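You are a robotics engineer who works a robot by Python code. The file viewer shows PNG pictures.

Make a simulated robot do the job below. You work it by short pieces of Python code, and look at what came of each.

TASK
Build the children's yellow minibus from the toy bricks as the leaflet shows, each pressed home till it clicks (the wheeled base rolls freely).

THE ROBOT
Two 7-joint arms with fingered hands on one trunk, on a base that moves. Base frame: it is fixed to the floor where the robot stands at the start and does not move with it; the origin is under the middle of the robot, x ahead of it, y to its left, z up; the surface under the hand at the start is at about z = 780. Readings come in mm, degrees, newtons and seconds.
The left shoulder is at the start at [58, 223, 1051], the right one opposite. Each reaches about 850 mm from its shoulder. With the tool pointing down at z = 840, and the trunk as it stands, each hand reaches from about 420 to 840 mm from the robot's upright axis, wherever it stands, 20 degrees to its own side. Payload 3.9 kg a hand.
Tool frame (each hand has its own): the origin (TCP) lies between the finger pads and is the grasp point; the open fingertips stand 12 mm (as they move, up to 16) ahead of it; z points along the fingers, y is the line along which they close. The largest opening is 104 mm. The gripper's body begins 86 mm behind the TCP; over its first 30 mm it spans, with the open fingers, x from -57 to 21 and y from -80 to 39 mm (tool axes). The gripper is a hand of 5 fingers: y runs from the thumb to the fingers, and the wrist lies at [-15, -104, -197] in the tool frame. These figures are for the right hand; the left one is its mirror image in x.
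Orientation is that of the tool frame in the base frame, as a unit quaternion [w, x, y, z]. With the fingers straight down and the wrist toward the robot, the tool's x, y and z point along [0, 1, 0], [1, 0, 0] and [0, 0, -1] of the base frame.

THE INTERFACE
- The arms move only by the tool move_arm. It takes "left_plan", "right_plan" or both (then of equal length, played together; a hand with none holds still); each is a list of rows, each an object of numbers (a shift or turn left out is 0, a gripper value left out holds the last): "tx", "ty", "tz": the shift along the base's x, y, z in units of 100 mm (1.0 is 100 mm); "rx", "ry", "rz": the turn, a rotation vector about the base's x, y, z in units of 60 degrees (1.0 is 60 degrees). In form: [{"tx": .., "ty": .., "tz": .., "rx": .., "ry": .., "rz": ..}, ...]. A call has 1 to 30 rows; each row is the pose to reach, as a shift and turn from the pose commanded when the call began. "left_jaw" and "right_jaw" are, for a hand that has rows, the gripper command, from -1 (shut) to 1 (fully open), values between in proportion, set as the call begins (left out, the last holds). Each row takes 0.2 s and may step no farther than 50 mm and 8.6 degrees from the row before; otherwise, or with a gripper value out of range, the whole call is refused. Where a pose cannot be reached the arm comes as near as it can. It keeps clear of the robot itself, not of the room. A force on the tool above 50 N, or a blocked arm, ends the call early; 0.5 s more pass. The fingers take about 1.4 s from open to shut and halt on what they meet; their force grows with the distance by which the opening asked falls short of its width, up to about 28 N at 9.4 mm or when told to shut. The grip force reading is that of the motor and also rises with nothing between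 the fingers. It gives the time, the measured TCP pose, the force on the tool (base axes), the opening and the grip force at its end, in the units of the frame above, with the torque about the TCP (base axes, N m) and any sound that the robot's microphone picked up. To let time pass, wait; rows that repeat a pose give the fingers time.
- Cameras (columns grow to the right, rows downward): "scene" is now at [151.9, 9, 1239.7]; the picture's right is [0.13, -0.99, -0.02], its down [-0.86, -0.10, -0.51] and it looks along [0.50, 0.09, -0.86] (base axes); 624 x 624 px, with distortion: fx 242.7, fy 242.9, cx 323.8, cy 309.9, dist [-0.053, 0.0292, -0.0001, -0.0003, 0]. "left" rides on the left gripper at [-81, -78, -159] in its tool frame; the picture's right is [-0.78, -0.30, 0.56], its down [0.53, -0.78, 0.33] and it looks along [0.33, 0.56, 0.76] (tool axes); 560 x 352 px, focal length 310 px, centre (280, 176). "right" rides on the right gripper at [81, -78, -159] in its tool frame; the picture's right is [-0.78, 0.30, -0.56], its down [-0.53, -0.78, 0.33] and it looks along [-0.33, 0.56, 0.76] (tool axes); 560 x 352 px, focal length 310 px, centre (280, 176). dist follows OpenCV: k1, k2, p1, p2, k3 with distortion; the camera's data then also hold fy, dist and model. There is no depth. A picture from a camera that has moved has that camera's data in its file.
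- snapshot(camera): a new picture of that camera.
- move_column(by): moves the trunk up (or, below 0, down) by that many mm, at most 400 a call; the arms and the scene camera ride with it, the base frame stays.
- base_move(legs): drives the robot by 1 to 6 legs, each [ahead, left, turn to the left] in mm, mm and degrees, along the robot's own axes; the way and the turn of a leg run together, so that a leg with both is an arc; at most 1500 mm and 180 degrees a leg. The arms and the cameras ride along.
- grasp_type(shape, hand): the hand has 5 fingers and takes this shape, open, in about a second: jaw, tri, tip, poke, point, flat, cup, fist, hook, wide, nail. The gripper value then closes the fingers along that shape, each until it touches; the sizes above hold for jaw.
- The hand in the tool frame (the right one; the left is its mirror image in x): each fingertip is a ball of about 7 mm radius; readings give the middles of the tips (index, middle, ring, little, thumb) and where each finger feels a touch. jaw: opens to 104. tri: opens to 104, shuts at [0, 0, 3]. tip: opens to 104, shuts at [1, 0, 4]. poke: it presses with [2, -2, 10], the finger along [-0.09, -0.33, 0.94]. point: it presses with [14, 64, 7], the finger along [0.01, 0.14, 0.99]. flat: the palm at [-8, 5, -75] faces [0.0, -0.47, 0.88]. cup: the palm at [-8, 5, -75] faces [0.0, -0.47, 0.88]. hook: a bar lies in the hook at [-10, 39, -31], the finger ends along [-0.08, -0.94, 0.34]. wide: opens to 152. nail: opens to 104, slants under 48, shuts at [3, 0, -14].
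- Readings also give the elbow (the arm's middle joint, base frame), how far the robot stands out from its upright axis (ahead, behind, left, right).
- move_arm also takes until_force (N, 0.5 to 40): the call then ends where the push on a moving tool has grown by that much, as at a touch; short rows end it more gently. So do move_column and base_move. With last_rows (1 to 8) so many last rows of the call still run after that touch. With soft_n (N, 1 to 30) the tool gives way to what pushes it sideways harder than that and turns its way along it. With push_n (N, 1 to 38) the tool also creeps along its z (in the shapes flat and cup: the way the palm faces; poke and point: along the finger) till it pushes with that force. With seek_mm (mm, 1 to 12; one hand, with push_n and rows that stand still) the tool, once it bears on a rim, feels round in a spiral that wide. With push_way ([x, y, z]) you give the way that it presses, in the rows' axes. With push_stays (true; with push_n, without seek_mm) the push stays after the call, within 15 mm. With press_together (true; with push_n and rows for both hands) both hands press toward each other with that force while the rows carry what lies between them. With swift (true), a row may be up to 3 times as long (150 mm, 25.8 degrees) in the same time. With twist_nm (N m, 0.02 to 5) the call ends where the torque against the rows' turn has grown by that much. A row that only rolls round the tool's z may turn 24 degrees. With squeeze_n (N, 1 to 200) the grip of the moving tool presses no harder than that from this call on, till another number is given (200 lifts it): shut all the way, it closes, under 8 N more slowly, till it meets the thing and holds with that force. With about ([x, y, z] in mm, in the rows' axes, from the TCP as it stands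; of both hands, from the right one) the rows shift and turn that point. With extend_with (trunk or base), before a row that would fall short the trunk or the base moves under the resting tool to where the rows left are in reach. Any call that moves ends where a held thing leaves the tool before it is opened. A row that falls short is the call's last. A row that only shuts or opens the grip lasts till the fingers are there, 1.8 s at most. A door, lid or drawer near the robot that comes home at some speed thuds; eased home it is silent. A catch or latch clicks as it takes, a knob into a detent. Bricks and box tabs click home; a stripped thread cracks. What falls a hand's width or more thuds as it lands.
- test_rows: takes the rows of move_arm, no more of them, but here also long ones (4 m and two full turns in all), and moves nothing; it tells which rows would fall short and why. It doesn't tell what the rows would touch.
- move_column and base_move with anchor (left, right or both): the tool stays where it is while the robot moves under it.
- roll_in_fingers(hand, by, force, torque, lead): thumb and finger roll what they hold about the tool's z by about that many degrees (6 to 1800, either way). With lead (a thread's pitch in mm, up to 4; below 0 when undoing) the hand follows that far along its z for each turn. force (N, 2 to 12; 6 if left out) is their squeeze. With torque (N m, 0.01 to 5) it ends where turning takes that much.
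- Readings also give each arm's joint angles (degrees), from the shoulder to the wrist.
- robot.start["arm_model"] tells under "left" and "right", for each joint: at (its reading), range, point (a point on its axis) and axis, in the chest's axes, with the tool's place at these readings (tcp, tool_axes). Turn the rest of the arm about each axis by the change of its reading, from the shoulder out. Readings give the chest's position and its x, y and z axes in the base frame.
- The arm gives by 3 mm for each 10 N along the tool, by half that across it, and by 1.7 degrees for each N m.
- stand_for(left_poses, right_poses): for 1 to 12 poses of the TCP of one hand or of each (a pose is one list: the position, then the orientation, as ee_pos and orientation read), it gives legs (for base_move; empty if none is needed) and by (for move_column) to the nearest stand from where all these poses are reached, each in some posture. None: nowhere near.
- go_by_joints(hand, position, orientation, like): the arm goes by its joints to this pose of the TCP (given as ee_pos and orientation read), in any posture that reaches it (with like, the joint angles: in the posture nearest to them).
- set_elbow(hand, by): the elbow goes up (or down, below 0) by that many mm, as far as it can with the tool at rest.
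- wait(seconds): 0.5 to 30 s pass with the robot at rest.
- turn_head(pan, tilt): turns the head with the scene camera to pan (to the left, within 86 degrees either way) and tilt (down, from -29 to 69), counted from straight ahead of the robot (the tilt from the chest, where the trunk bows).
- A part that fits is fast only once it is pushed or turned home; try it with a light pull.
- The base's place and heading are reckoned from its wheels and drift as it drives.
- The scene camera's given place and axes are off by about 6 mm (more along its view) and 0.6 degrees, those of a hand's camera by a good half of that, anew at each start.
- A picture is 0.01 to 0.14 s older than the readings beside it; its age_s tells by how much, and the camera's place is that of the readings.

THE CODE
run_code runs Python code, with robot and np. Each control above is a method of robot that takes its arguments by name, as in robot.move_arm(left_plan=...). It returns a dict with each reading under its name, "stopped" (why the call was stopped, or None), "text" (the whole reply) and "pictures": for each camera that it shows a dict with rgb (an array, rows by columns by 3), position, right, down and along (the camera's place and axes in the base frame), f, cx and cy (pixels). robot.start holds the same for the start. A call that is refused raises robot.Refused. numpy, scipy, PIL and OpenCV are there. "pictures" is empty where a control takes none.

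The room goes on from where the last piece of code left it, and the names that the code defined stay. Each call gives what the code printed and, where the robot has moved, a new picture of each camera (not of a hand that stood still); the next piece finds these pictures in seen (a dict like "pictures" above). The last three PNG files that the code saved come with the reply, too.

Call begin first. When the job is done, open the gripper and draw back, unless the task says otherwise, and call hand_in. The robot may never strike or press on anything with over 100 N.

Request:
begin()

```text
The code runs in /workdir/runs/start0.
time_s: 0.0
left_ee_pos: [590.7, 64.8, 1063.5]
left_orientation: [-0.002, 0.707, 0.707, 0.0]
left_force: [0.8, -0.7, 0.4]
left_ft_torque: [0.02, -0.04, -0.02]
left_grip_width: 103.5
left_gripper_force: 0.0
left_shape: jaw
left_fingertips: [[-5.8, 58.1, 3.3], [10.8, 59.0, 4.5], [28.2, 60.2, -0.3], [43.3, 57.0, -19.7], [0.4, -59.4, 1.8]]
left_joint angles: [95.3, 9.5, -40.6, 83.7, 39.2, -115.2, 43.2]
left_elbow: [383.4, 263.7, 1044.2]
right_ee_pos: [345.2, -368.5, 1034.4]
right_orientation: [0.0, 0.707, 0.707, -0.001]
right_force: [0.5, 0.1, 0.2]
right_ft_torque: [0.01, -0.04, 0.01]
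right_grip_width: 103.4
right_gripper_force: 0.1
right_shape: jaw
right_fingertips: [[5.9, 58.1, 3.4], [-11.4, 59.0, 4.0], [-27.7, 58.6, -0.2], [-43.5, 58.3, -19.4], [-0.4, -58.7, 2.3]]
right_joint angles: [48.1, 124.5, -14.4, 130.3, 111.3, -59.8, 29.6]
right_elbow: [-37.4, -496.3, 1205.4]
trunk travel left (down, up): [-175.0, 216.0]
robot x, y, heading: [1.9, -2.2, -0.2]
stands out: [666.0, 424.0, 337.0, 577.0]
chest position: [18.2, -1.6, 1056.5]
chest axes: [[0.9859, 0.0003, -0.1676], [0.0, 1.0, 0.0015], [0.1676, -0.0015, 0.9859]]
head pan, tilt: [7.8, 50.1]
at 0 s; pictures: scene, right, left
```

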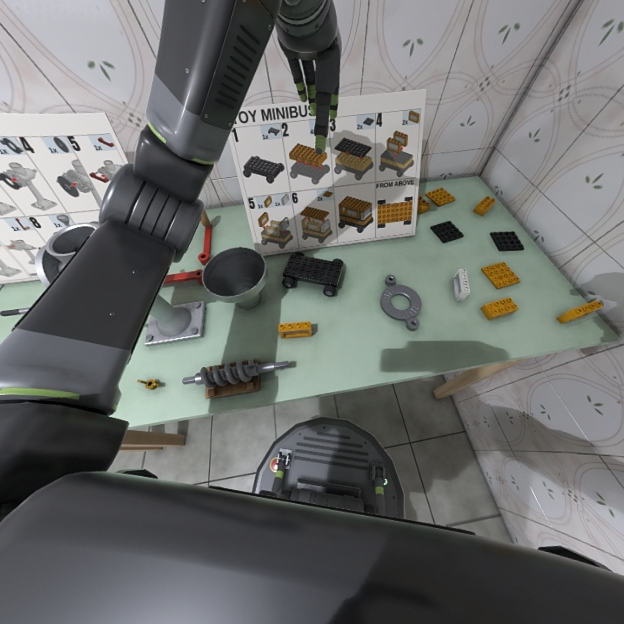

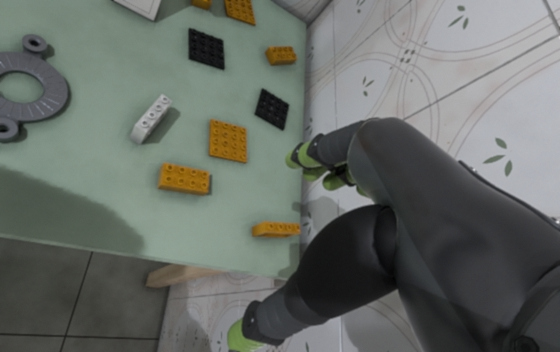

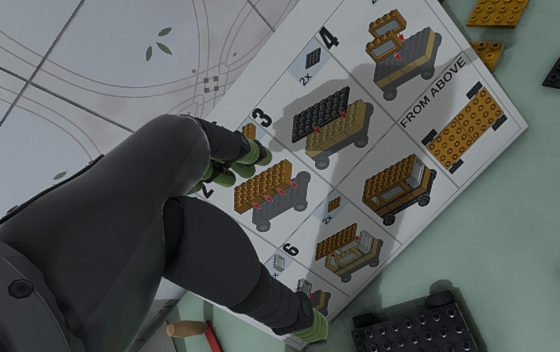

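```python
import cv2, json
from PIL import Image
s=robot.start
print(s.keys())
for k,v in s['pictures'].items():
    print(k,{a:b for a,b in v.items() if a!='rgb'}, v['rgb'].shape)
print(json.dumps(s['arm_model']))
def crop(p,box,sc,name):
    im=Image.fromarray(p['rgb']).crop(box); im=im.resize((int(im.width*sc),int(im.height*sc)),Image.LANCZOS); im.save(name)
crop(s['pictures']['scene'],(220,80,440,260),5,'a.png')
crop(s['pictures']['scene'],(260,160,624,380),3.5,'b.png')
crop(s['pictures']['left'],(180,0,560,352),3,'c.png')
```

```text
dict_keys(['stopped', 'text', 'time_s', 'left_ee_pos', 'left_orientation', 'left_force', 'left_ft_torque', 'left_grip_width', 'left_gripper_force', 'left_shape', 'left_fingertips', 'left_joint angles', 'left_elbow', 'right_ee_pos', 'right_orientation', 'right_force', 'right_ft_torque', 'right_grip_width', 'right_gripper_force', 'right_shape', 'right_fingertips', 'right_joint angles', 'right_elbow', 'trunk travel left (down, up)', 'robot x, y, heading', 'stands out', 'chest position', 'chest axes', 'head pan, tilt', 'pictures', 'arm_model'])
scene {'position': array([ 151.9,    9. , 1239.7]), 'right': array([ 0.1337, -0.9907, -0.0242]), 'down': array([-0.8568, -0.1033, -0.5051]), 'along': array([ 0.4979,  0.0883, -0.8627]), 'f': 242.7, 'cx': 323.8, 'cy': 309.9, 'fy': 242.9, 'dist': array([-0.053 ,  0.0292, -0.0001, -0.0003,  0.    ]), 'model': 'radial', 'age_s': 0.101} (624, 624, 3)
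right {'position': array([ 266.1, -285.8, 1193.6]), 'right': array([ 0.2953, -0.7779,  0.5546]), 'down': array([-0.7778, -0.5329, -0.3333]), 'along': array([ 0.5548, -0.3329, -0.7625]), 'f': 310.0, 'cx': 280.0, 'cy': 176.0, 'age_s': 0.123} (352, 560, 3)
left {'position': array([ 511.5,  -15.9, 1221.6]), 'right': array([-0.2958, -0.7761, -0.5569]), 'down': array([-0.7773,  0.5344, -0.3318]), 'along': array([ 0.5551,  0.3347, -0.7614]), 'f': 310.0, 'cx': 280.0, 'cy': 176.0, 'age_s': 0.115} (352, 560, 3)
{"left": {"at": [95.31, 9.49, -40.55, 83.65, 39.15, -115.16, 43.19], "range": [[-66.0, 170.0], [-23.0, 147.0], [-147.0, 147.0], [2.0, 144.0], [-164.0, 164.0], [-115.0, 115.0], [-172.0, 172.0]], "point": [[38.8, 155.1, 0.2], [38.8, 224.6, 0.1], [135.4, 240.8, 9.2], [361.3, 265.8, 45.6], [394.6, 210.7, 120.6], [424.2, 83.6, 279.5], [464.2, 83.5, 241.7]], "axis": [[-0.0003, -1.0, 0.0015], [-0.0935, 0.0015, 0.9956], [-0.982, -0.1647, -0.092], [0.1853, -0.7504, -0.6345], [-0.1438, 0.618, -0.7729], [-0.4701, -0.7299, -0.4962], [-0.7271, 0.0016, 0.6865]], "slides": [false, false, false, false, false, false, false], "tcp": [560.2, 68.2, 102.6], "tool_axes": [[0.0003, 1.0, -0.0019], [0.9859, 0.0, 0.1675], [0.1675, -0.002, -0.9859]]}, "right": {"at": [48.09, 124.45, -14.37, 130.34, 111.31, -59.81, 29.6], "range": [[-66.0, 170.0], [-23.0, 147.0], [-147.0, 147.0], [2.0, 144.0], [-164.0, 164.0], [-115.0, 115.0], [-172.0, 172.0]], "point": [[38.7, -152.0, 0.7], [38.7, -221.5, 0.8], [-2.7, -302.4, 38.0], [-83.4, -494.2, 136.6], [5.8, -467.2, 169.4], [187.1, -379.5, 210.7], [227.2, -379.6, 172.9]], "axis": [[-0.0003, -1.0, 0.0015], [-0.6672, -0.0009, -0.7449], [-0.4216, -0.8239, 0.3787], [-0.4293, 0.5492, 0.717], [0.8817, 0.4269, 0.2009], [0.3383, -0.8689, 0.3612], [0.7275, -0.0019, -0.6861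]], "slides": [false, false, false, false, false, false, false], "tcp": [323.3, -364.9, 33.8], "tool_axes": [[0.0006, 1.0, -0.0022], [0.9858, -0.0002, 0.1682], [0.1682, -0.0022, -0.9858]]}}
at 0 s; pictures: a.png, b.png, c.png
```

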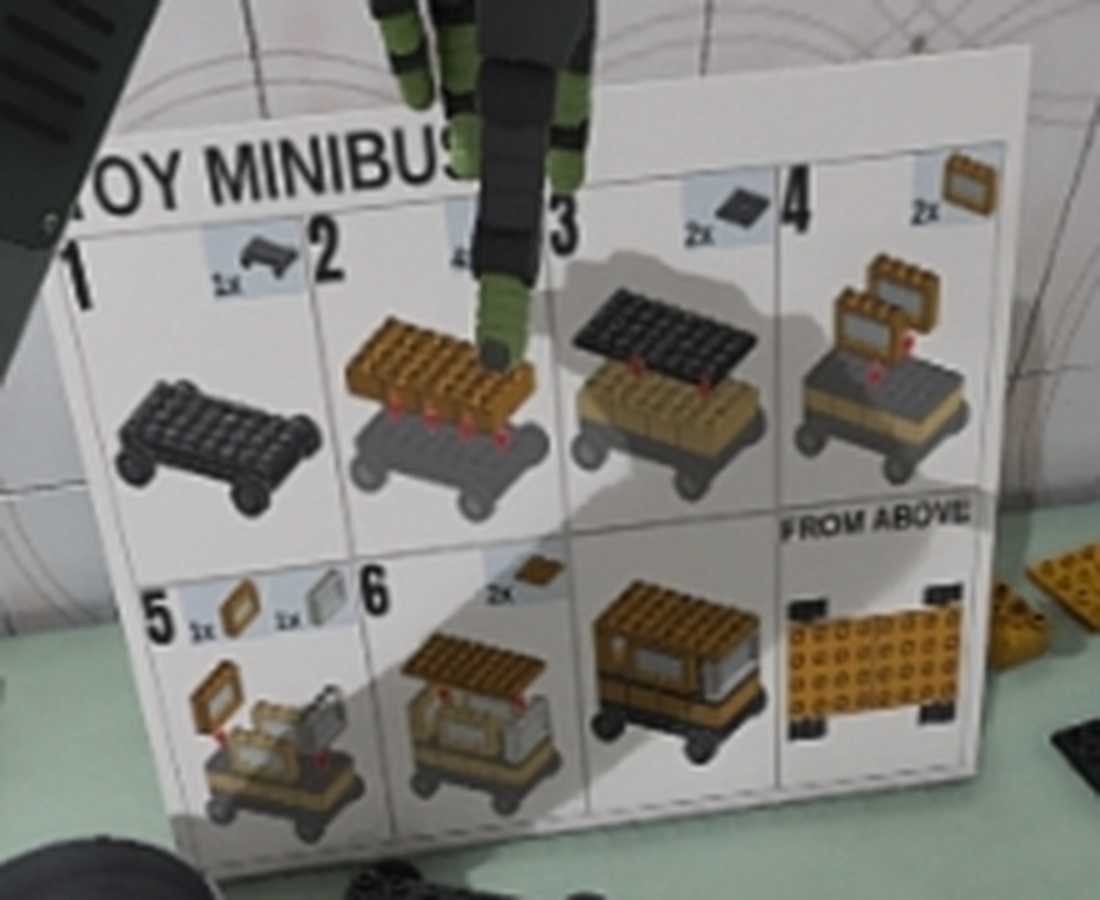

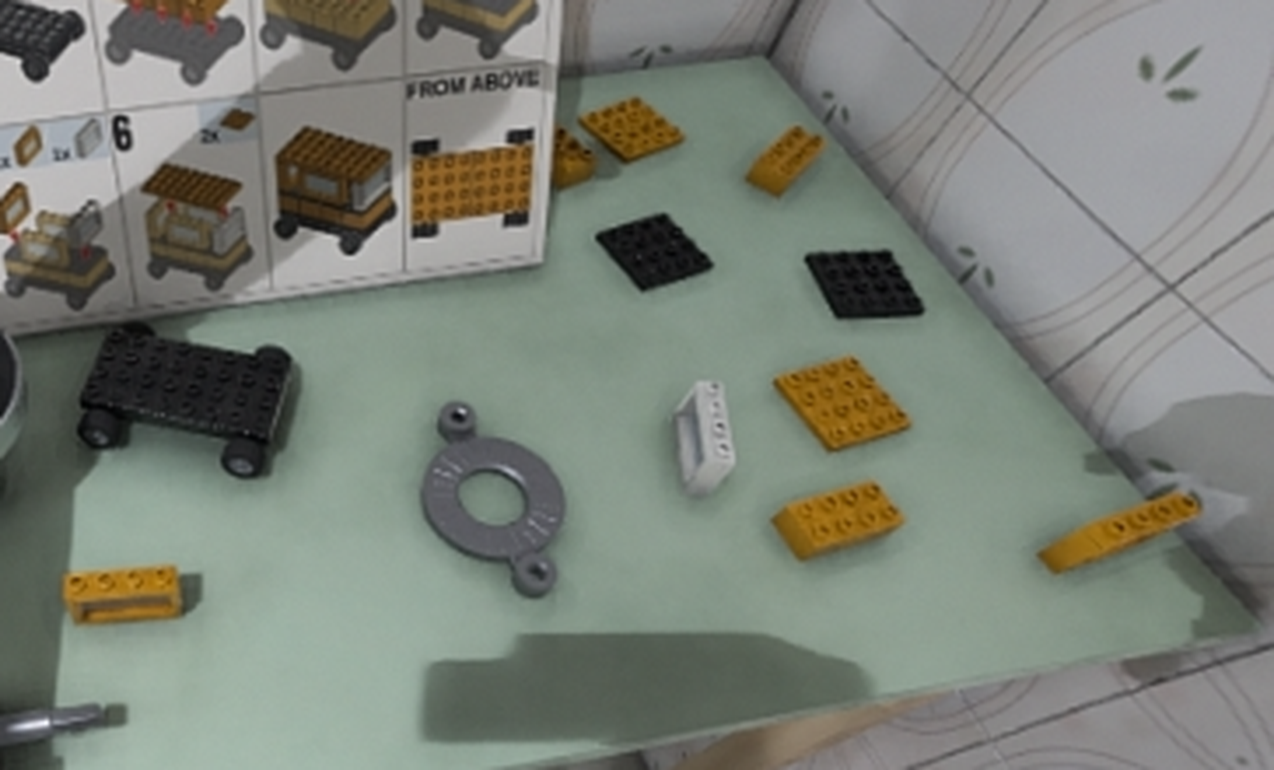

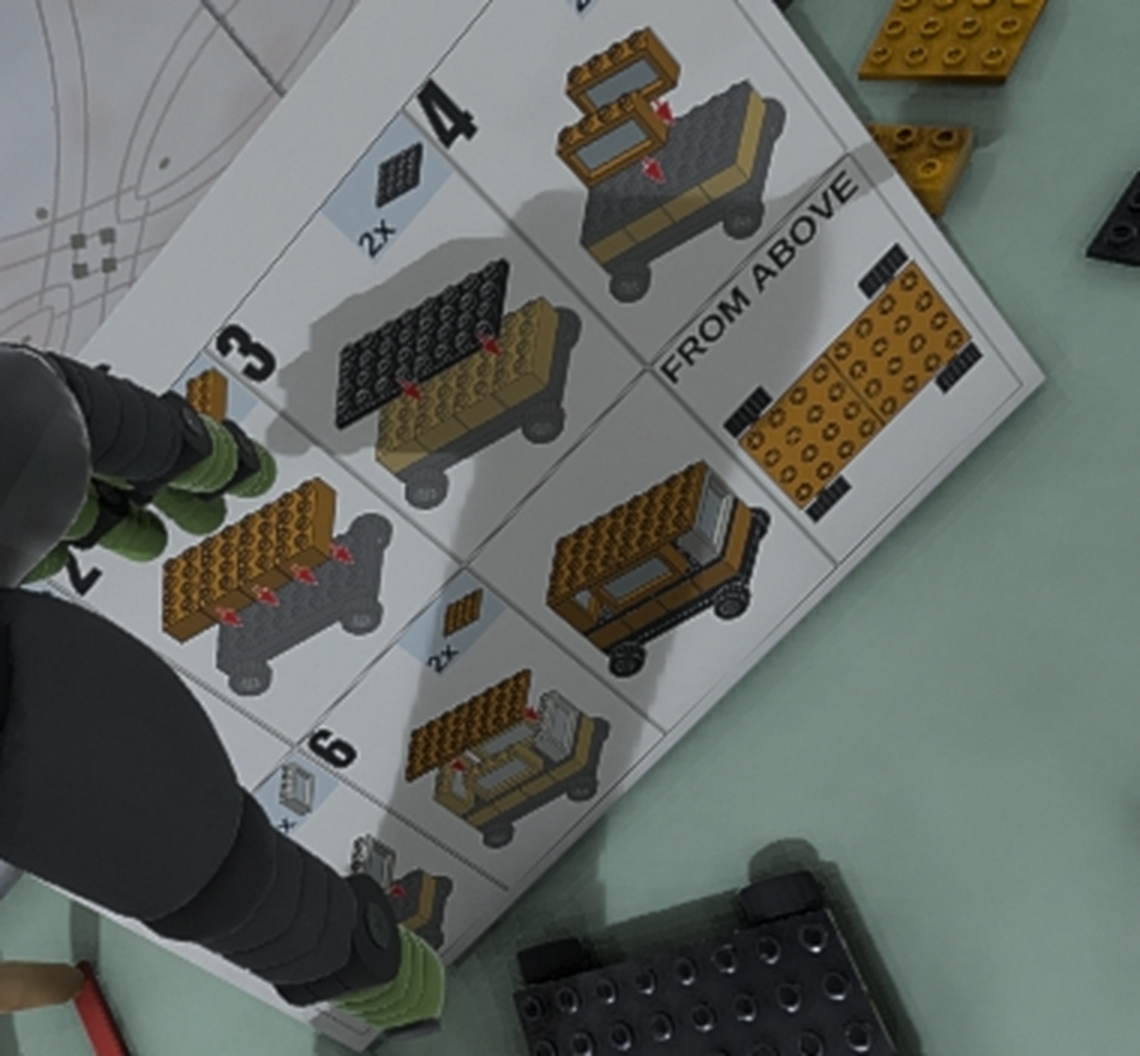

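```python
from scipy.spatial.transform import Rotation as Rot
np.set_printoptions(precision=2,suppress=True,linewidth=150)
def Kof(p):
    return np.array([[p['f'],0,p['cx']],[0,p.get('fy',p['f']),p['cy']],[0,0,1.]]), np.array(p.get('dist',np.zeros(5)),float)
def camR(p):
    R=np.array([p['right'],p['down'],p['along']],float).T
    u,_,vt=np.linalg.svd(R); return u@vt
def ray(p,u,v):
    K,d=Kof(p)
    xy=cv2.undistortPointsIter(np.array([[[u,v]]],float),K,d,None,None,(3,50,1e-9))[0,0]
    r=camR(p)@np.array([xy[0],xy[1],1]); return r/np.linalg.norm(r)
def onz(p,u,v,z):
    r=ray(p,u,v); o=np.array(p['position'],float); return o+r*(z-o[2])/r[2]
def proj(p,P):
    K,d=Kof(p); P=np.atleast_2d(np.array(P,float))
    Q=(P-p['position'])@camR(p)
    return cv2.projectPoints(Q,np.zeros(3),np.zeros(3),K,d)[0][:,0,:]
def tri(obs):
    A=np.zeros((3,3));b=np.zeros(3)
    for p,u,v in obs:
        r=ray(p,u,v);M=np.eye(3)-np.outer(r,r);A+=M;b+=M@p['position']
    X=np.linalg.solve(A,b)
    return X,[np.linalg.norm(proj(p,X)[0]-[u,v]) for p,u,v in obs]
sc=s['pictures']['scene']
for n,(u,v) in dict(base=(314,274),win1=(296,333),white=(461,290),b1=(500,311),yp1=(501,275),bp1=(507,241),bp2=(447,231),b2=(484,209),yp2=(441,196),b3=(423,209),win2=(565,320),leafR=(415,235),leafL=(255,255),ring=(401,302),tFR=(622,340),tBR=(479,176),tF=(130,427),hopper=(250,300)).items():
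    print(n,onz(sc,u,v,780))
lp=s['pictures']['left']
print(tri([(sc,415,235),(lp,528,126)]))
rp=s['pictures']['right']
print(tri([(sc,415,235),(rp,154,21)]))
print(tri([(sc,501,275),(rp,228,141)]))
print(tri([(sc,447,231),(rp,207,48)]))
```

```text
base [513.65  92.89 780.  ]
win1 [354.92 106.23 780.  ]
white [ 507.65 -250.82  780.  ]
b1 [ 460.65 -327.76  780.  ]
yp1 [ 564.18 -353.34  780.  ]
bp1 [ 683.64 -395.98  780.  ]
bp2 [ 703.26 -243.29  780.  ]
b2 [ 810.62 -362.38  780.  ]
yp2 [ 858.29 -245.08  780.  ]
b3 [ 789.34 -185.7   780.  ]
win2 [ 454.11 -459.03  780.  ]
leafR [ 676.95 -155.8   780.  ]
leafL [558.08 253.69 780.  ]
ring [ 458.05 -112.23  780.  ]
tFR [ 419.51 -547.43  780.  ]
tBR [ 980.15 -380.23  780.  ]
tF [137.35 365.55 780.  ]
hopper [422.97 226.63 780.  ]
(array([ 683.42, -158.96,  774.63]), [np.float64(0.4582850874420019), np.float64(1.1596000737813508)])
(array([ 686.27, -158.35,  773.22]), [np.float64(0.39726486868679073), np.float64(0.6542352791573361)])
(array([ 570.9 , -359.02,  772.87]), [np.float64(0.10299484098284016), np.float64(0.15107200439145593)])
(array([ 712.47, -246.98,  773.84]), [np.float64(0.4478167823646839), np.float64(0.680901592832723)])
at 0 s; pictures: none, as the robot has not moved
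```

```python
S=dict(robot.start)
def upd(r):
    global S
    for k,v in r.items():
        if k!='pictures': S[k]=v
    return r
def q2R(q): return Rot.from_quat([q[1],q[2],q[3],q[0]])
def R2q(R):
    x,y,z,w=R.as_quat(); return [float(w),float(x),float(y),float(z)]
def pos(h): return np.array(S[h+'_ee_pos'],float)
def ori(h): return q2R(S[h+'_orientation'])
R0=Rot.from_matrix(np.array([[0,1,0],[1,0,0],[0,0,-1.]]).T)
def down(yaw): return Rot.from_euler('z',yaw,degrees=True)*R0
def row(d,rv=(0,0,0)):
    return dict(tx=float(d[0])/100,ty=float(d[1])/100,tz=float(d[2])/100,rx=float(rv[0])/60,ry=float(rv[1])/60,rz=float(rv[2])/60)
def mkrows(h,P,R=None,step=35,astep=7,nmin=1):
    d=np.array(P,float)-pos(h)
    rv=np.zeros(3) if R is None else (R*ori(h).inv()).as_rotvec(degrees=True)
    n=int(max(nmin,np.ceil(np.linalg.norm(d)/step),np.ceil(np.linalg.norm(rv)/astep)))
    return [row(d*(i+1)/n,rv*(i+1)/n) for i in range(n)]
def show(h,r=None):
    R=ori(h).as_matrix()
    print(h,'pos',pos(h),'yaw %.1f'%np.degrees(np.arctan2(R[1,1],R[0,1])),'zax',R[:,2],'F',S[h+'_force'],'T',S[h+'_ft_torque'],'w',S[h+'_grip_width'],'gf',S[h+'_gripper_force'],'stop',S['stopped'],'t',S['time_s'])
def go(h,P,R=None,jaw=None,step=35,astep=7,quiet=False,**kw):
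    rows=mkrows(h,P,R,step,astep)
    while len(rows)>30:
        r=upd(robot.move_arm(**{h+'_plan':rows[:25]},**({h+'_jaw':jaw} if jaw is not None else {}),**kw))
        if r['stopped']: show(h); return r
        rows=mkrows(h,P,R,step,astep)
    a={h+'_plan':rows}
    if jaw is not None: a[h+'_jaw']=jaw
    r=upd(robot.move_arm(**a,**kw))
    if not quiet: show(h)
    return r
def test(h,P,R=None):
    r=robot.test_rows(**{h+'_plan':mkrows(h,P,R,60,15)})
    return r['text']
print(test('left',[450,330,1130],down(0)))
r=go('left',[520,100,1130],down(0))
r=go('left',[450,330,1130],down(0))
print(r['text'])
```

```text
every row is in reach
left fingertips at the last pose, as now bent (base frame): [[506.0, 325.0, 1128.0], [507.0, 342.0, 1127.0], [508.0, 359.0, 1131.0], [505.0, 374.0, 1150.0], [389.0, 331.0, 1128.0]]
left pos [ 519.6  101.8 1131.5] yaw 0.0 zax [-0.  0. -1.] F [0.2, 0.0, 0.4] T [0.02, 0.0, -0.02] w 103.7 gf 0.0 stop None t 1.9
left pos [ 449.   329.4 1128.1] yaw 0.0 zax [ 0. -0. -1.] F [-0.3, -1.0, -0.2] T [0.01, 0.02, 0.02] w 103.7 gf 0.1 stop None t 4.5
time_s: 4.5
left_ee_pos: [449.0, 329.4, 1128.1]
left_orientation: [0.002, 0.707, 0.707, 0.0]
left_force: [-0.3, -1.0, -0.2]
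left_ft_torque: [0.01, 0.02, 0.02]
left_grip_width: 103.7
left_gripper_force: 0.1
left_shape: jaw
left_fingertips: [[-5.8, 58.1, 3.3], [10.8, 59.0, 4.5], [28.2, 60.2, -0.3], [43.3, 57.0, -19.7], [0.4, -59.4, 1.8]]
left_joint angles: [122.1, 64.7, -62.8, 105.1, 87.6, -104.9, 38.7]
left_elbow: [198.8, 512.0, 1117.7]
right_ee_pos: [344.4, -367.2, 1034.8]
right_orientation: [0.0, 0.707, 0.707, -0.001]
right_force: [-0.5, 0.3, -0.2]
right_ft_torque: [-0.02, 0.02, -0.03]
right_grip_width: 103.4
right_gripper_force: 0.0
right_shape: jaw
right_fingertips: [[5.9, 58.1, 3.4], [-11.4, 59.0, 4.0], [-27.7, 58.6, -0.2], [-43.5, 58.3, -19.4], [-0.4, -58.7, 2.3]]
right_joint angles: [48.2, 124.5, -14.6, 130.2, 111.5, -59.8, 29.4]
right_elbow: [-41.3, -497.0, 1203.0]
left joints allow a turn about the tool's z of: [100.0, -110.0]
trunk travel left (down, up): [-175.0, 216.0]
robot x, y, heading: [1.9, -2.2, -0.2]
stands out: [525.0, 425.0, 586.0, 575.0]
chest position: [19.0, 0.9, 1055.6]
chest axes: [[0.986, 0.0001, -0.1668], [0.0, 1.0, 0.0001], [0.1668, -0.0001, 0.986]]
head pan, tilt: [7.8, 50.1]
at 5 s; pictures: scene, left
```

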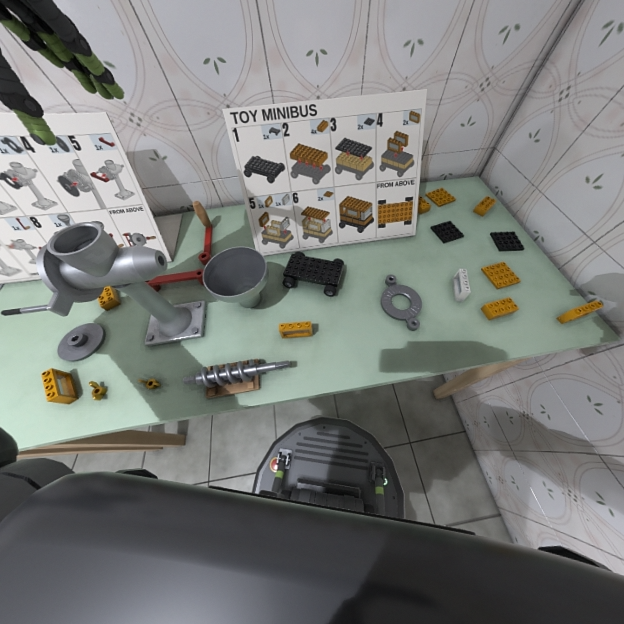

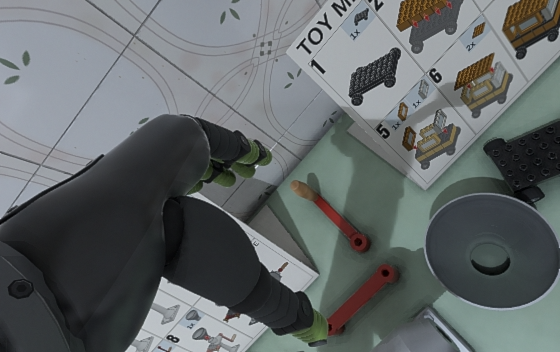

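```python
P={}
P['s0']=seen['scene']
r=upd(robot.turn_head(pan=50,tilt=48)); P['s1']=r['pictures']['scene']
crop(P['s1'],(0,0,624,624),2,'a.png')
r=upd(robot.turn_head(pan=-20,tilt=40)); P['s2']=r['pictures']['scene']
crop(P['s2'],(0,0,624,624),2,'b.png')
r=upd(robot.turn_head(pan=14,tilt=30)); P['s3']=r['pictures']['scene']
crop(P['s3'],(220,170,480,360),5,'c.png')
```

```text
Traceback (most recent call last):
  File "code4", line 3, in <module>
    r=upd(robot.turn_head(pan=50,tilt=48)); P['s1']=r['pictures']['scene']
                                                    ~~~~~~~~~~~~~^^^^^^^^^
KeyError: 'scene'
at 6 s; pictures: scene
```

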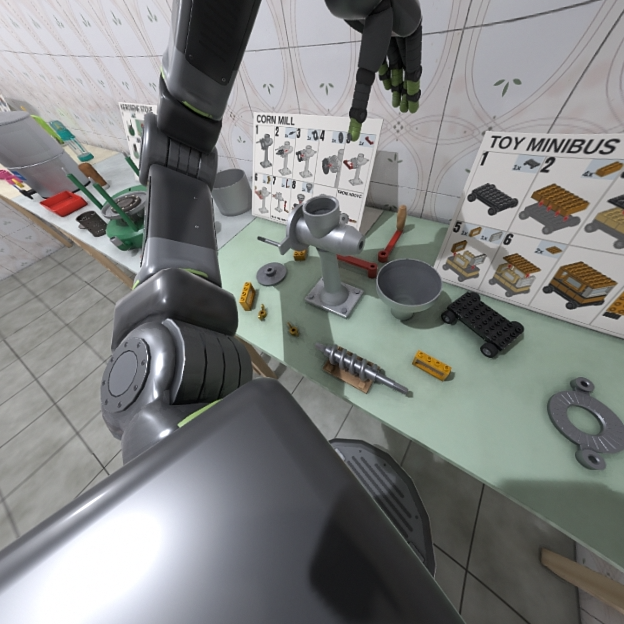

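```python
def snap(c):
    r=robot.snapshot(camera=c)
    return r['pictures'][c]
P['s1']=seen['scene']
crop(P['s1'],(200,170,540,410),3.5,'a.png')
r=upd(robot.turn_head(pan=-20,tilt=40)); P['s2']=snap('scene')
crop(P['s2'],(200,170,540,410),3.5,'b.png')
r=upd(robot.turn_head(pan=14,tilt=30)); P['s3']=snap('scene')
crop(P['s3'],(220,170,480,360),5,'c.png')
```

```text
at 9 s; pictures: scene, a.png, b.png, c.png
```

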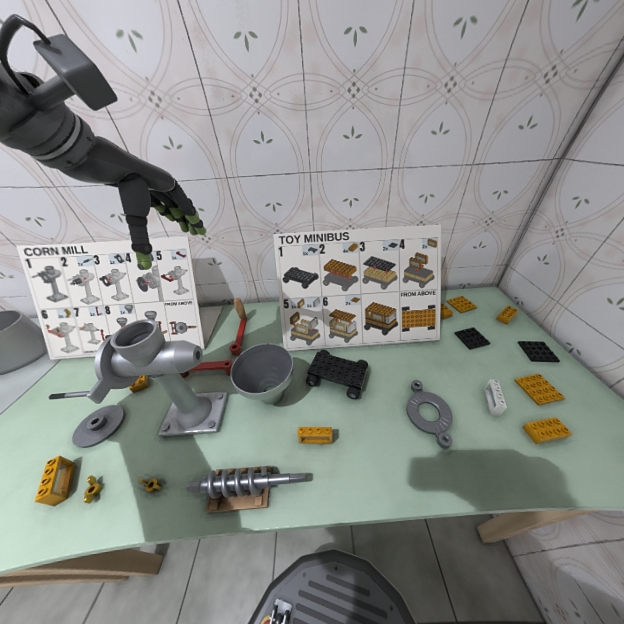

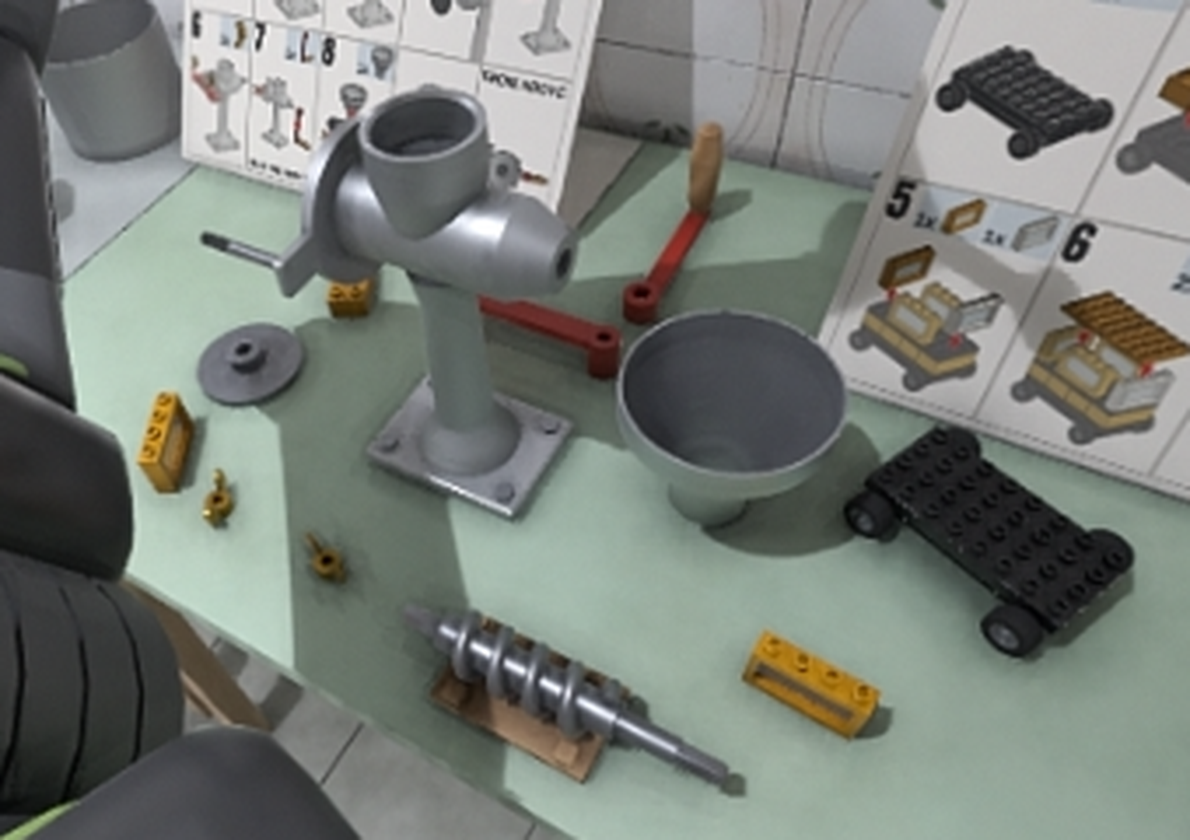

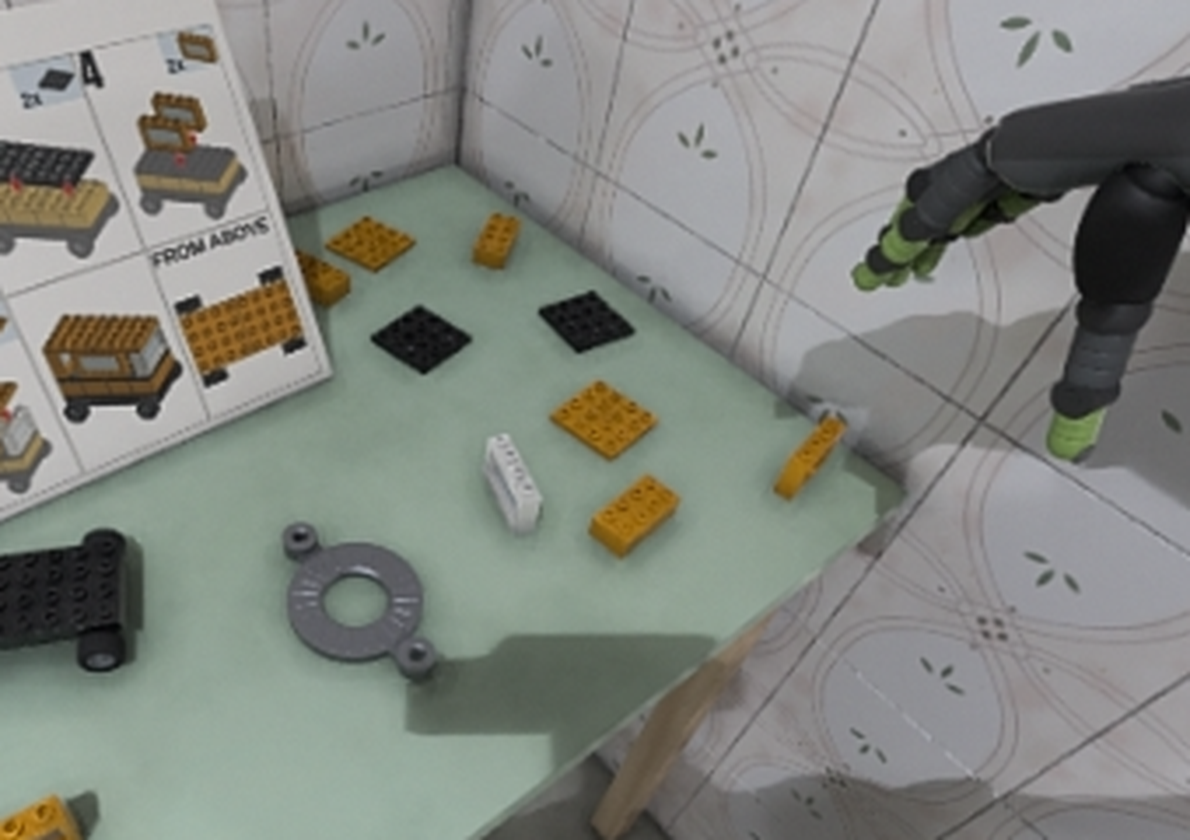

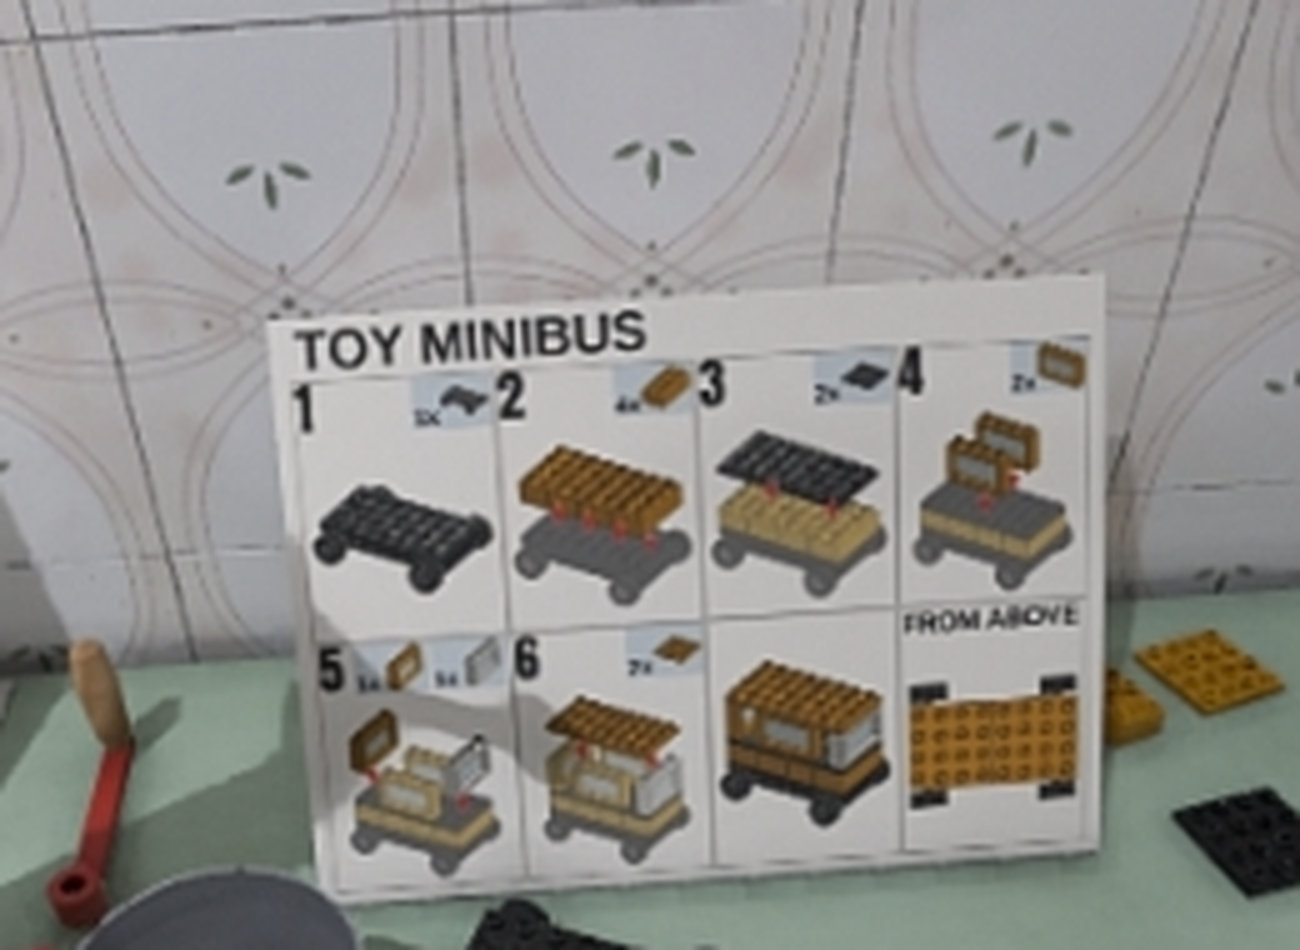

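```python
P['l1']=seen['left'] if 'left' in seen else None
P['l1']=snap('left')
print('TL',tri([(P['s0'],222,109),(P['l1'],287,52)]))
print('BL',tri([(P['s0'],259,257),(P['l1'],426,190)]))
print('hopper rim centre',tri([(P['s0'],234,272),(P['l1'],492,250)]))
print('crank top',tri([(P['s0'],197,204),(P['l1'],297,186)]))
print(proj(P['s3'],[686,-158,773]))
for z in (950,1000,1030,1060): print(z,onz(P['s0'],426,89,z),onz(P['s0'],222,109,z), onz(P['s0'],75,240,z))
for n,(u,v) in dict(b4=(109,300),win3=(65,392),disc=(81,342),wing1=(98,391),wing2=(150,384),auger=(235,385),millbase=(175,323)).items(): print(n,onz(P['s0'],u,v,775))
crop(P['l1'],(280,0,560,220),4,'a.png')
```

```text
TL (array([ 693.64,  287.82, 1044.5 ]), [np.float64(1.5772445119487037), np.float64(2.482499789874086)])
BL (array([558.86, 244.6 , 773.86]), [np.float64(0.7395241072534126), np.float64(1.2009900215485023)])
hopper rim centre (array([423.93, 226.98, 881.67]), [np.float64(2.1574538734621114), np.float64(3.8452426292639657)])
crank top (array([646.04, 413.67, 857.22]), [np.float64(0.6267927183383937), np.float64(0.9219446572765351)])
[[439.71 339.98]]
950 [1127.94 -165.06  950.  ] [947.14 420.71 950.  ] [407.02 495.64 950.  ]
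1000 [ 959.29 -134.7  1000.  ] [ 809.7   349.96 1000.  ] [ 362.8   411.96 1000.  ]
1030 [ 858.11 -116.49 1030.  ] [ 727.24  307.52 1030.  ] [ 336.26  361.75 1030.  ]
1060 [ 756.92  -98.28 1060.  ] [ 644.77  265.07 1060.  ] [ 309.73  311.55 1060.  ]
b4 [384.7  570.68 775.  ]
win3 [177.49 528.64 775.  ]
disc [276.68 567.29 775.  ]
wing1 [186.77 466.85 775.  ]
wing2 [212.72 371.78 775.  ]
auger [234.14 204.06 775.  ]
millbase [346.2  381.33 775.  ]
at 9 s; pictures: a.png
```

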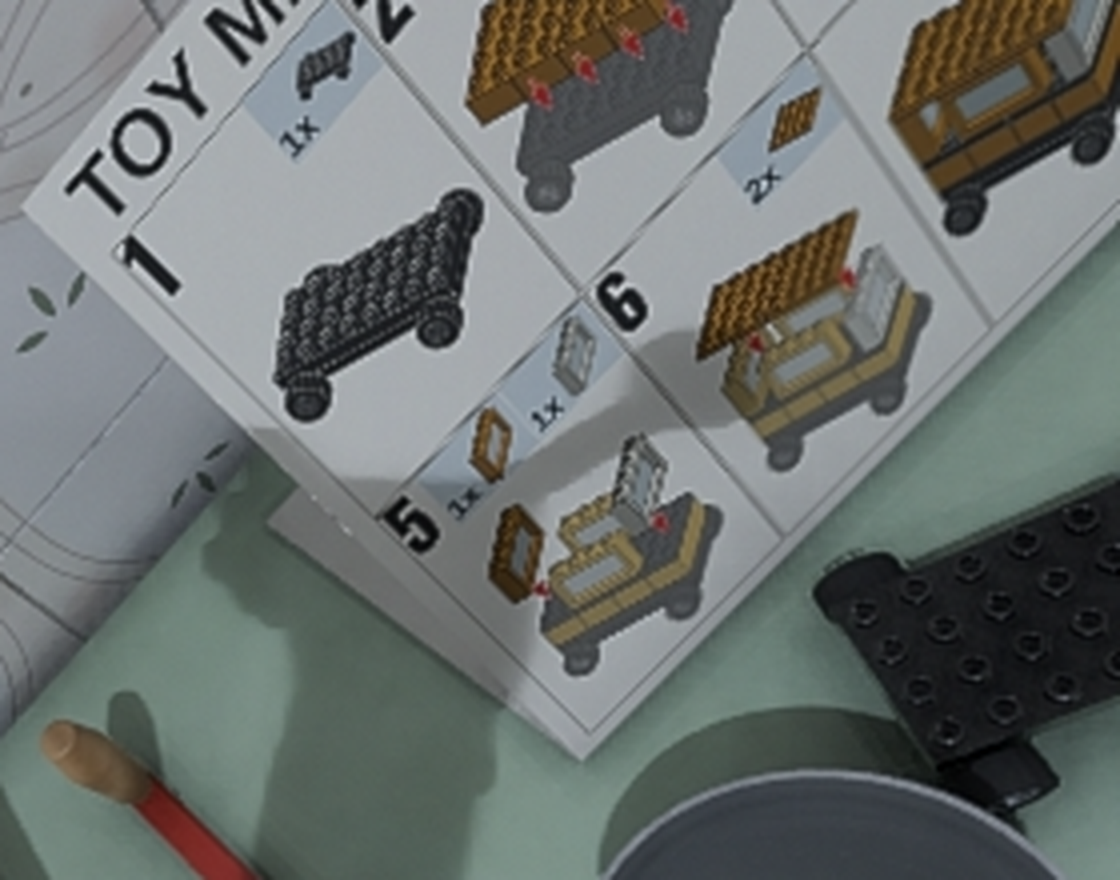

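```python
LBL=np.array([559,245,773.]);LBR=np.array([686,-158,773.]);LTL=np.array([692,287,1044.5])
ex=(LBR-LBL)/np.linalg.norm(LBR-LBL); ey=LTL-LBL; ey-=ex*(ey@ex); ey/=np.linalg.norm(ey); ln=np.cross(ex,ey)
print(ex,ey,ln)
def rect(p,O,ex,ey,w,h,sc):
    xs=(np.arange(int(w*sc))+.5)/sc; ys=h-(np.arange(int(h*sc))+.5)/sc
    X,Y=np.meshgrid(xs,ys)
    W=np.array(O)+X[...,None]*ex+Y[...,None]*ey
    Q=(W.reshape(-1,3)-p['position'])@camR(p)
    K,d=Kof(p); x=Q[:,0]/Q[:,2]; y=Q[:,1]/Q[:,2]; r2=x*x+y*y
    k=1+d[0]*r2+d[1]*r2*r2
    u=K[0,0]*(x*k+2*d[2]*x*y+d[3]*(r2+2*x*x))+K[0,2]; v=K[1,1]*(y*k+d[2]*(r2+2*y*y)+2*d[3]*x*y)+K[1,2]
    u[Q[:,2]<=0]=-10
    return cv2.remap(p['rgb'],u.reshape(X.shape).astype('f4'),v.reshape(X.shape).astype('f4'),cv2.INTER_CUBIC)
def save(a,name,gam=1.0):
    a=np.asarray(a)
    if gam!=1: a=(255*(a/255.)**gam).astype('u1')
    Image.fromarray(a).save(name)
upd(robot.turn_head(pan=5,tilt=48))
go('left',[480,200,1110],down(-10))
go('left',[500,150,990],down(-14))
P['l2']=snap('left')
save(rect(P['l2'],LBL,ex,ey,425,305,3),'a.png',.7)
go('left',[540,50,990],down(-14))
P['l3']=snap('left')
save(rect(P['l3'],LBL,ex,ey,425,305,3),'b.png',.7)
```

```text
[ 0.3  -0.95  0.  ] [0.44 0.14 0.89] [-0.85 -0.27  0.46]
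left pos [ 481.6  199.5 1111.2] yaw -10.0 zax [ 0.  0. -1.] F [0.7, -0.6, -0.1] T [-0.01, -0.06, 0.01] w 103.7 gf 0.1 stop None t 11.9
left pos [497.1 150.6 990.7] yaw -14.0 zax [-0. -0. -1.] F [0.0, -0.3, 0.0] T [0.03, 0.0, 0.02] w 103.7 gf 0.1 stop None t 13.1
left pos [541.1  49.1 988.2] yaw -14.0 zax [-0.  0. -1.] F [0.1, 0.0, 0.5] T [0.04, 0.02, 0.0] w 103.7 gf 0.2 stop None t 14.6
at 15 s; pictures: scene, left, a.png, b.png
```

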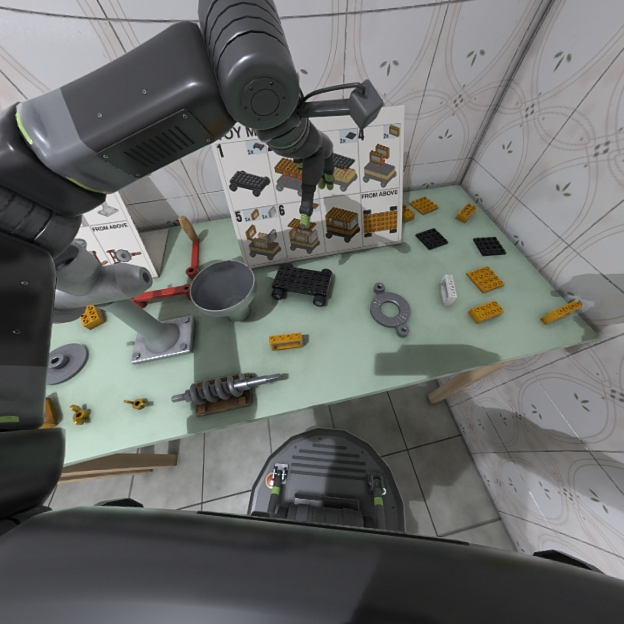

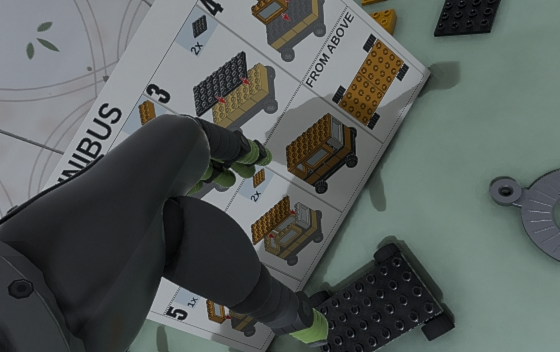

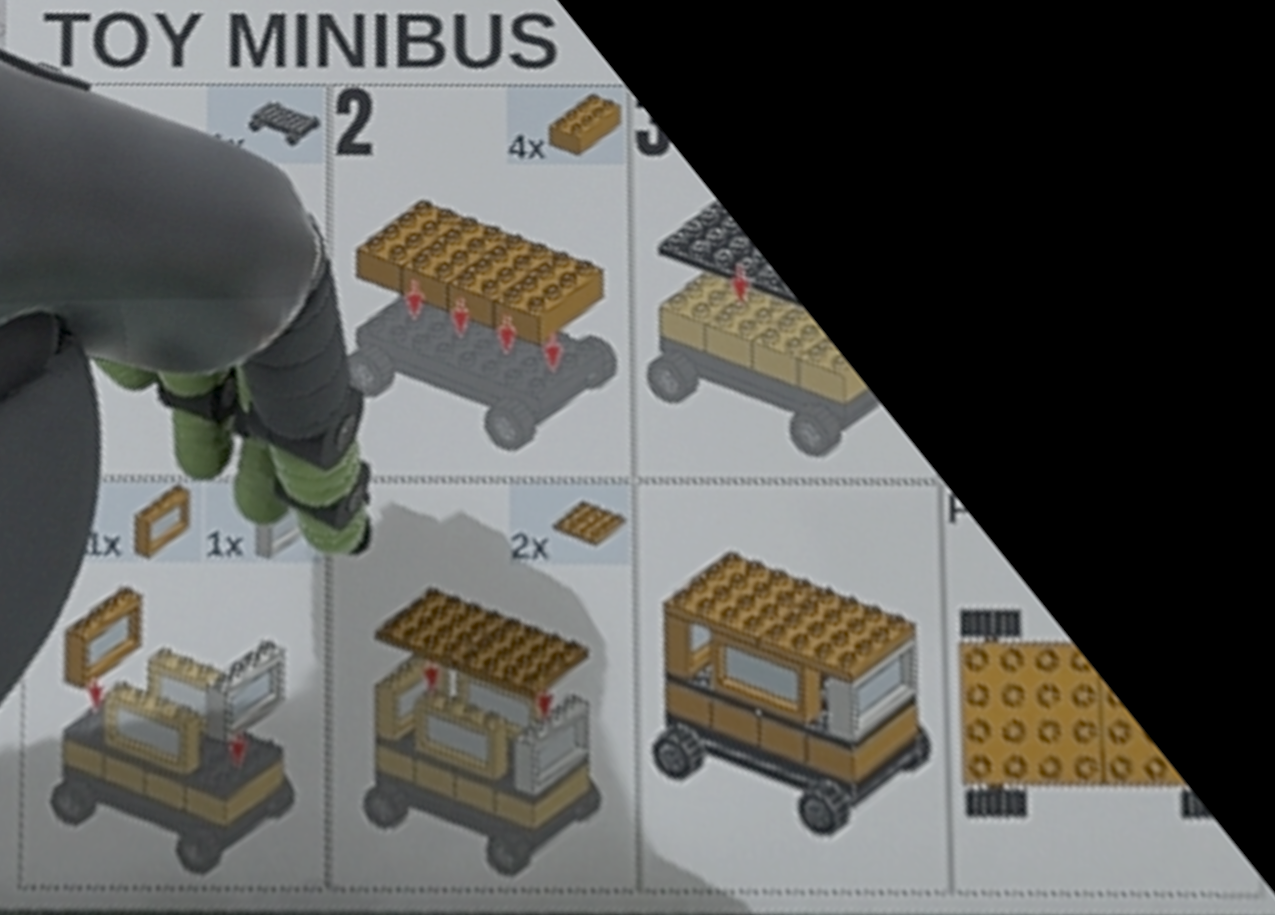

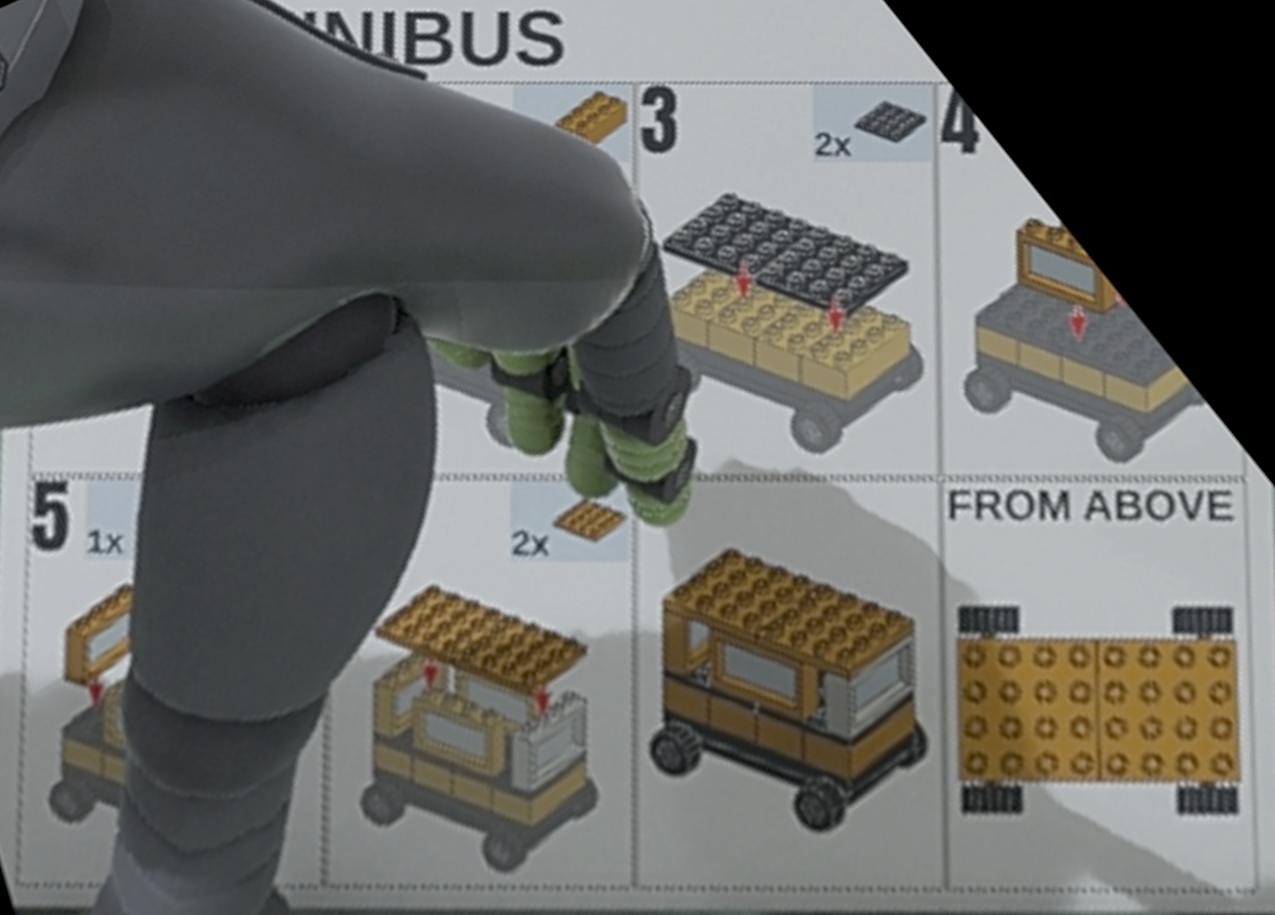

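```python
go('left',[570,-40,1010],down(-20))
P['l4']=snap('left')
save(rect(P['l4'],LBL+ex*210,ex,ey,215,305,3.5),'a.png',.7)
go('left',[480,150,1100],down(0))
go('left',[400,400,1130],down(20))
print(test('right',[480,0,950],down(0)))
print(S['left_elbow'],S['right_elbow'])
```

```text
left pos [ 568.9  -40.3 1010.6] yaw -20.1 zax [ 0. -0. -1.] F [0.1, -0.7, 0.9] T [-0.03, 0.04, 0.03] w 103.7 gf 0.0 stop None t 15.9
left pos [ 481.9  150.7 1099.3] yaw -0.2 zax [-0.01  0.   -1.  ] F [0.8, 0.3, 0.7] T [-0.03, 0.01, -0.01] w 103.7 gf 0.0 stop None t 18.2
left pos [ 397.4  402.1 1131.7] yaw 20.1 zax [ 0.   -0.01 -1.  ] F [-0.6, -0.3, -0.7] T [0.01, 0.05, 0.0] w 103.7 gf 0.0 stop None t 20.3
every row is in reach
right fingertips at the last pose, as now bent (base frame): [[538.0, 5.0, 948.0], [539.0, -12.0, 947.0], [539.0, -29.0, 951.0], [537.0, -44.0, 970.0], [421.0, -1.0, 949.0]]
[147.2, 532.8, 1116.1] [-39.8, -495.7, 1207.1]
at 20 s; pictures: scene, left, a.png
```

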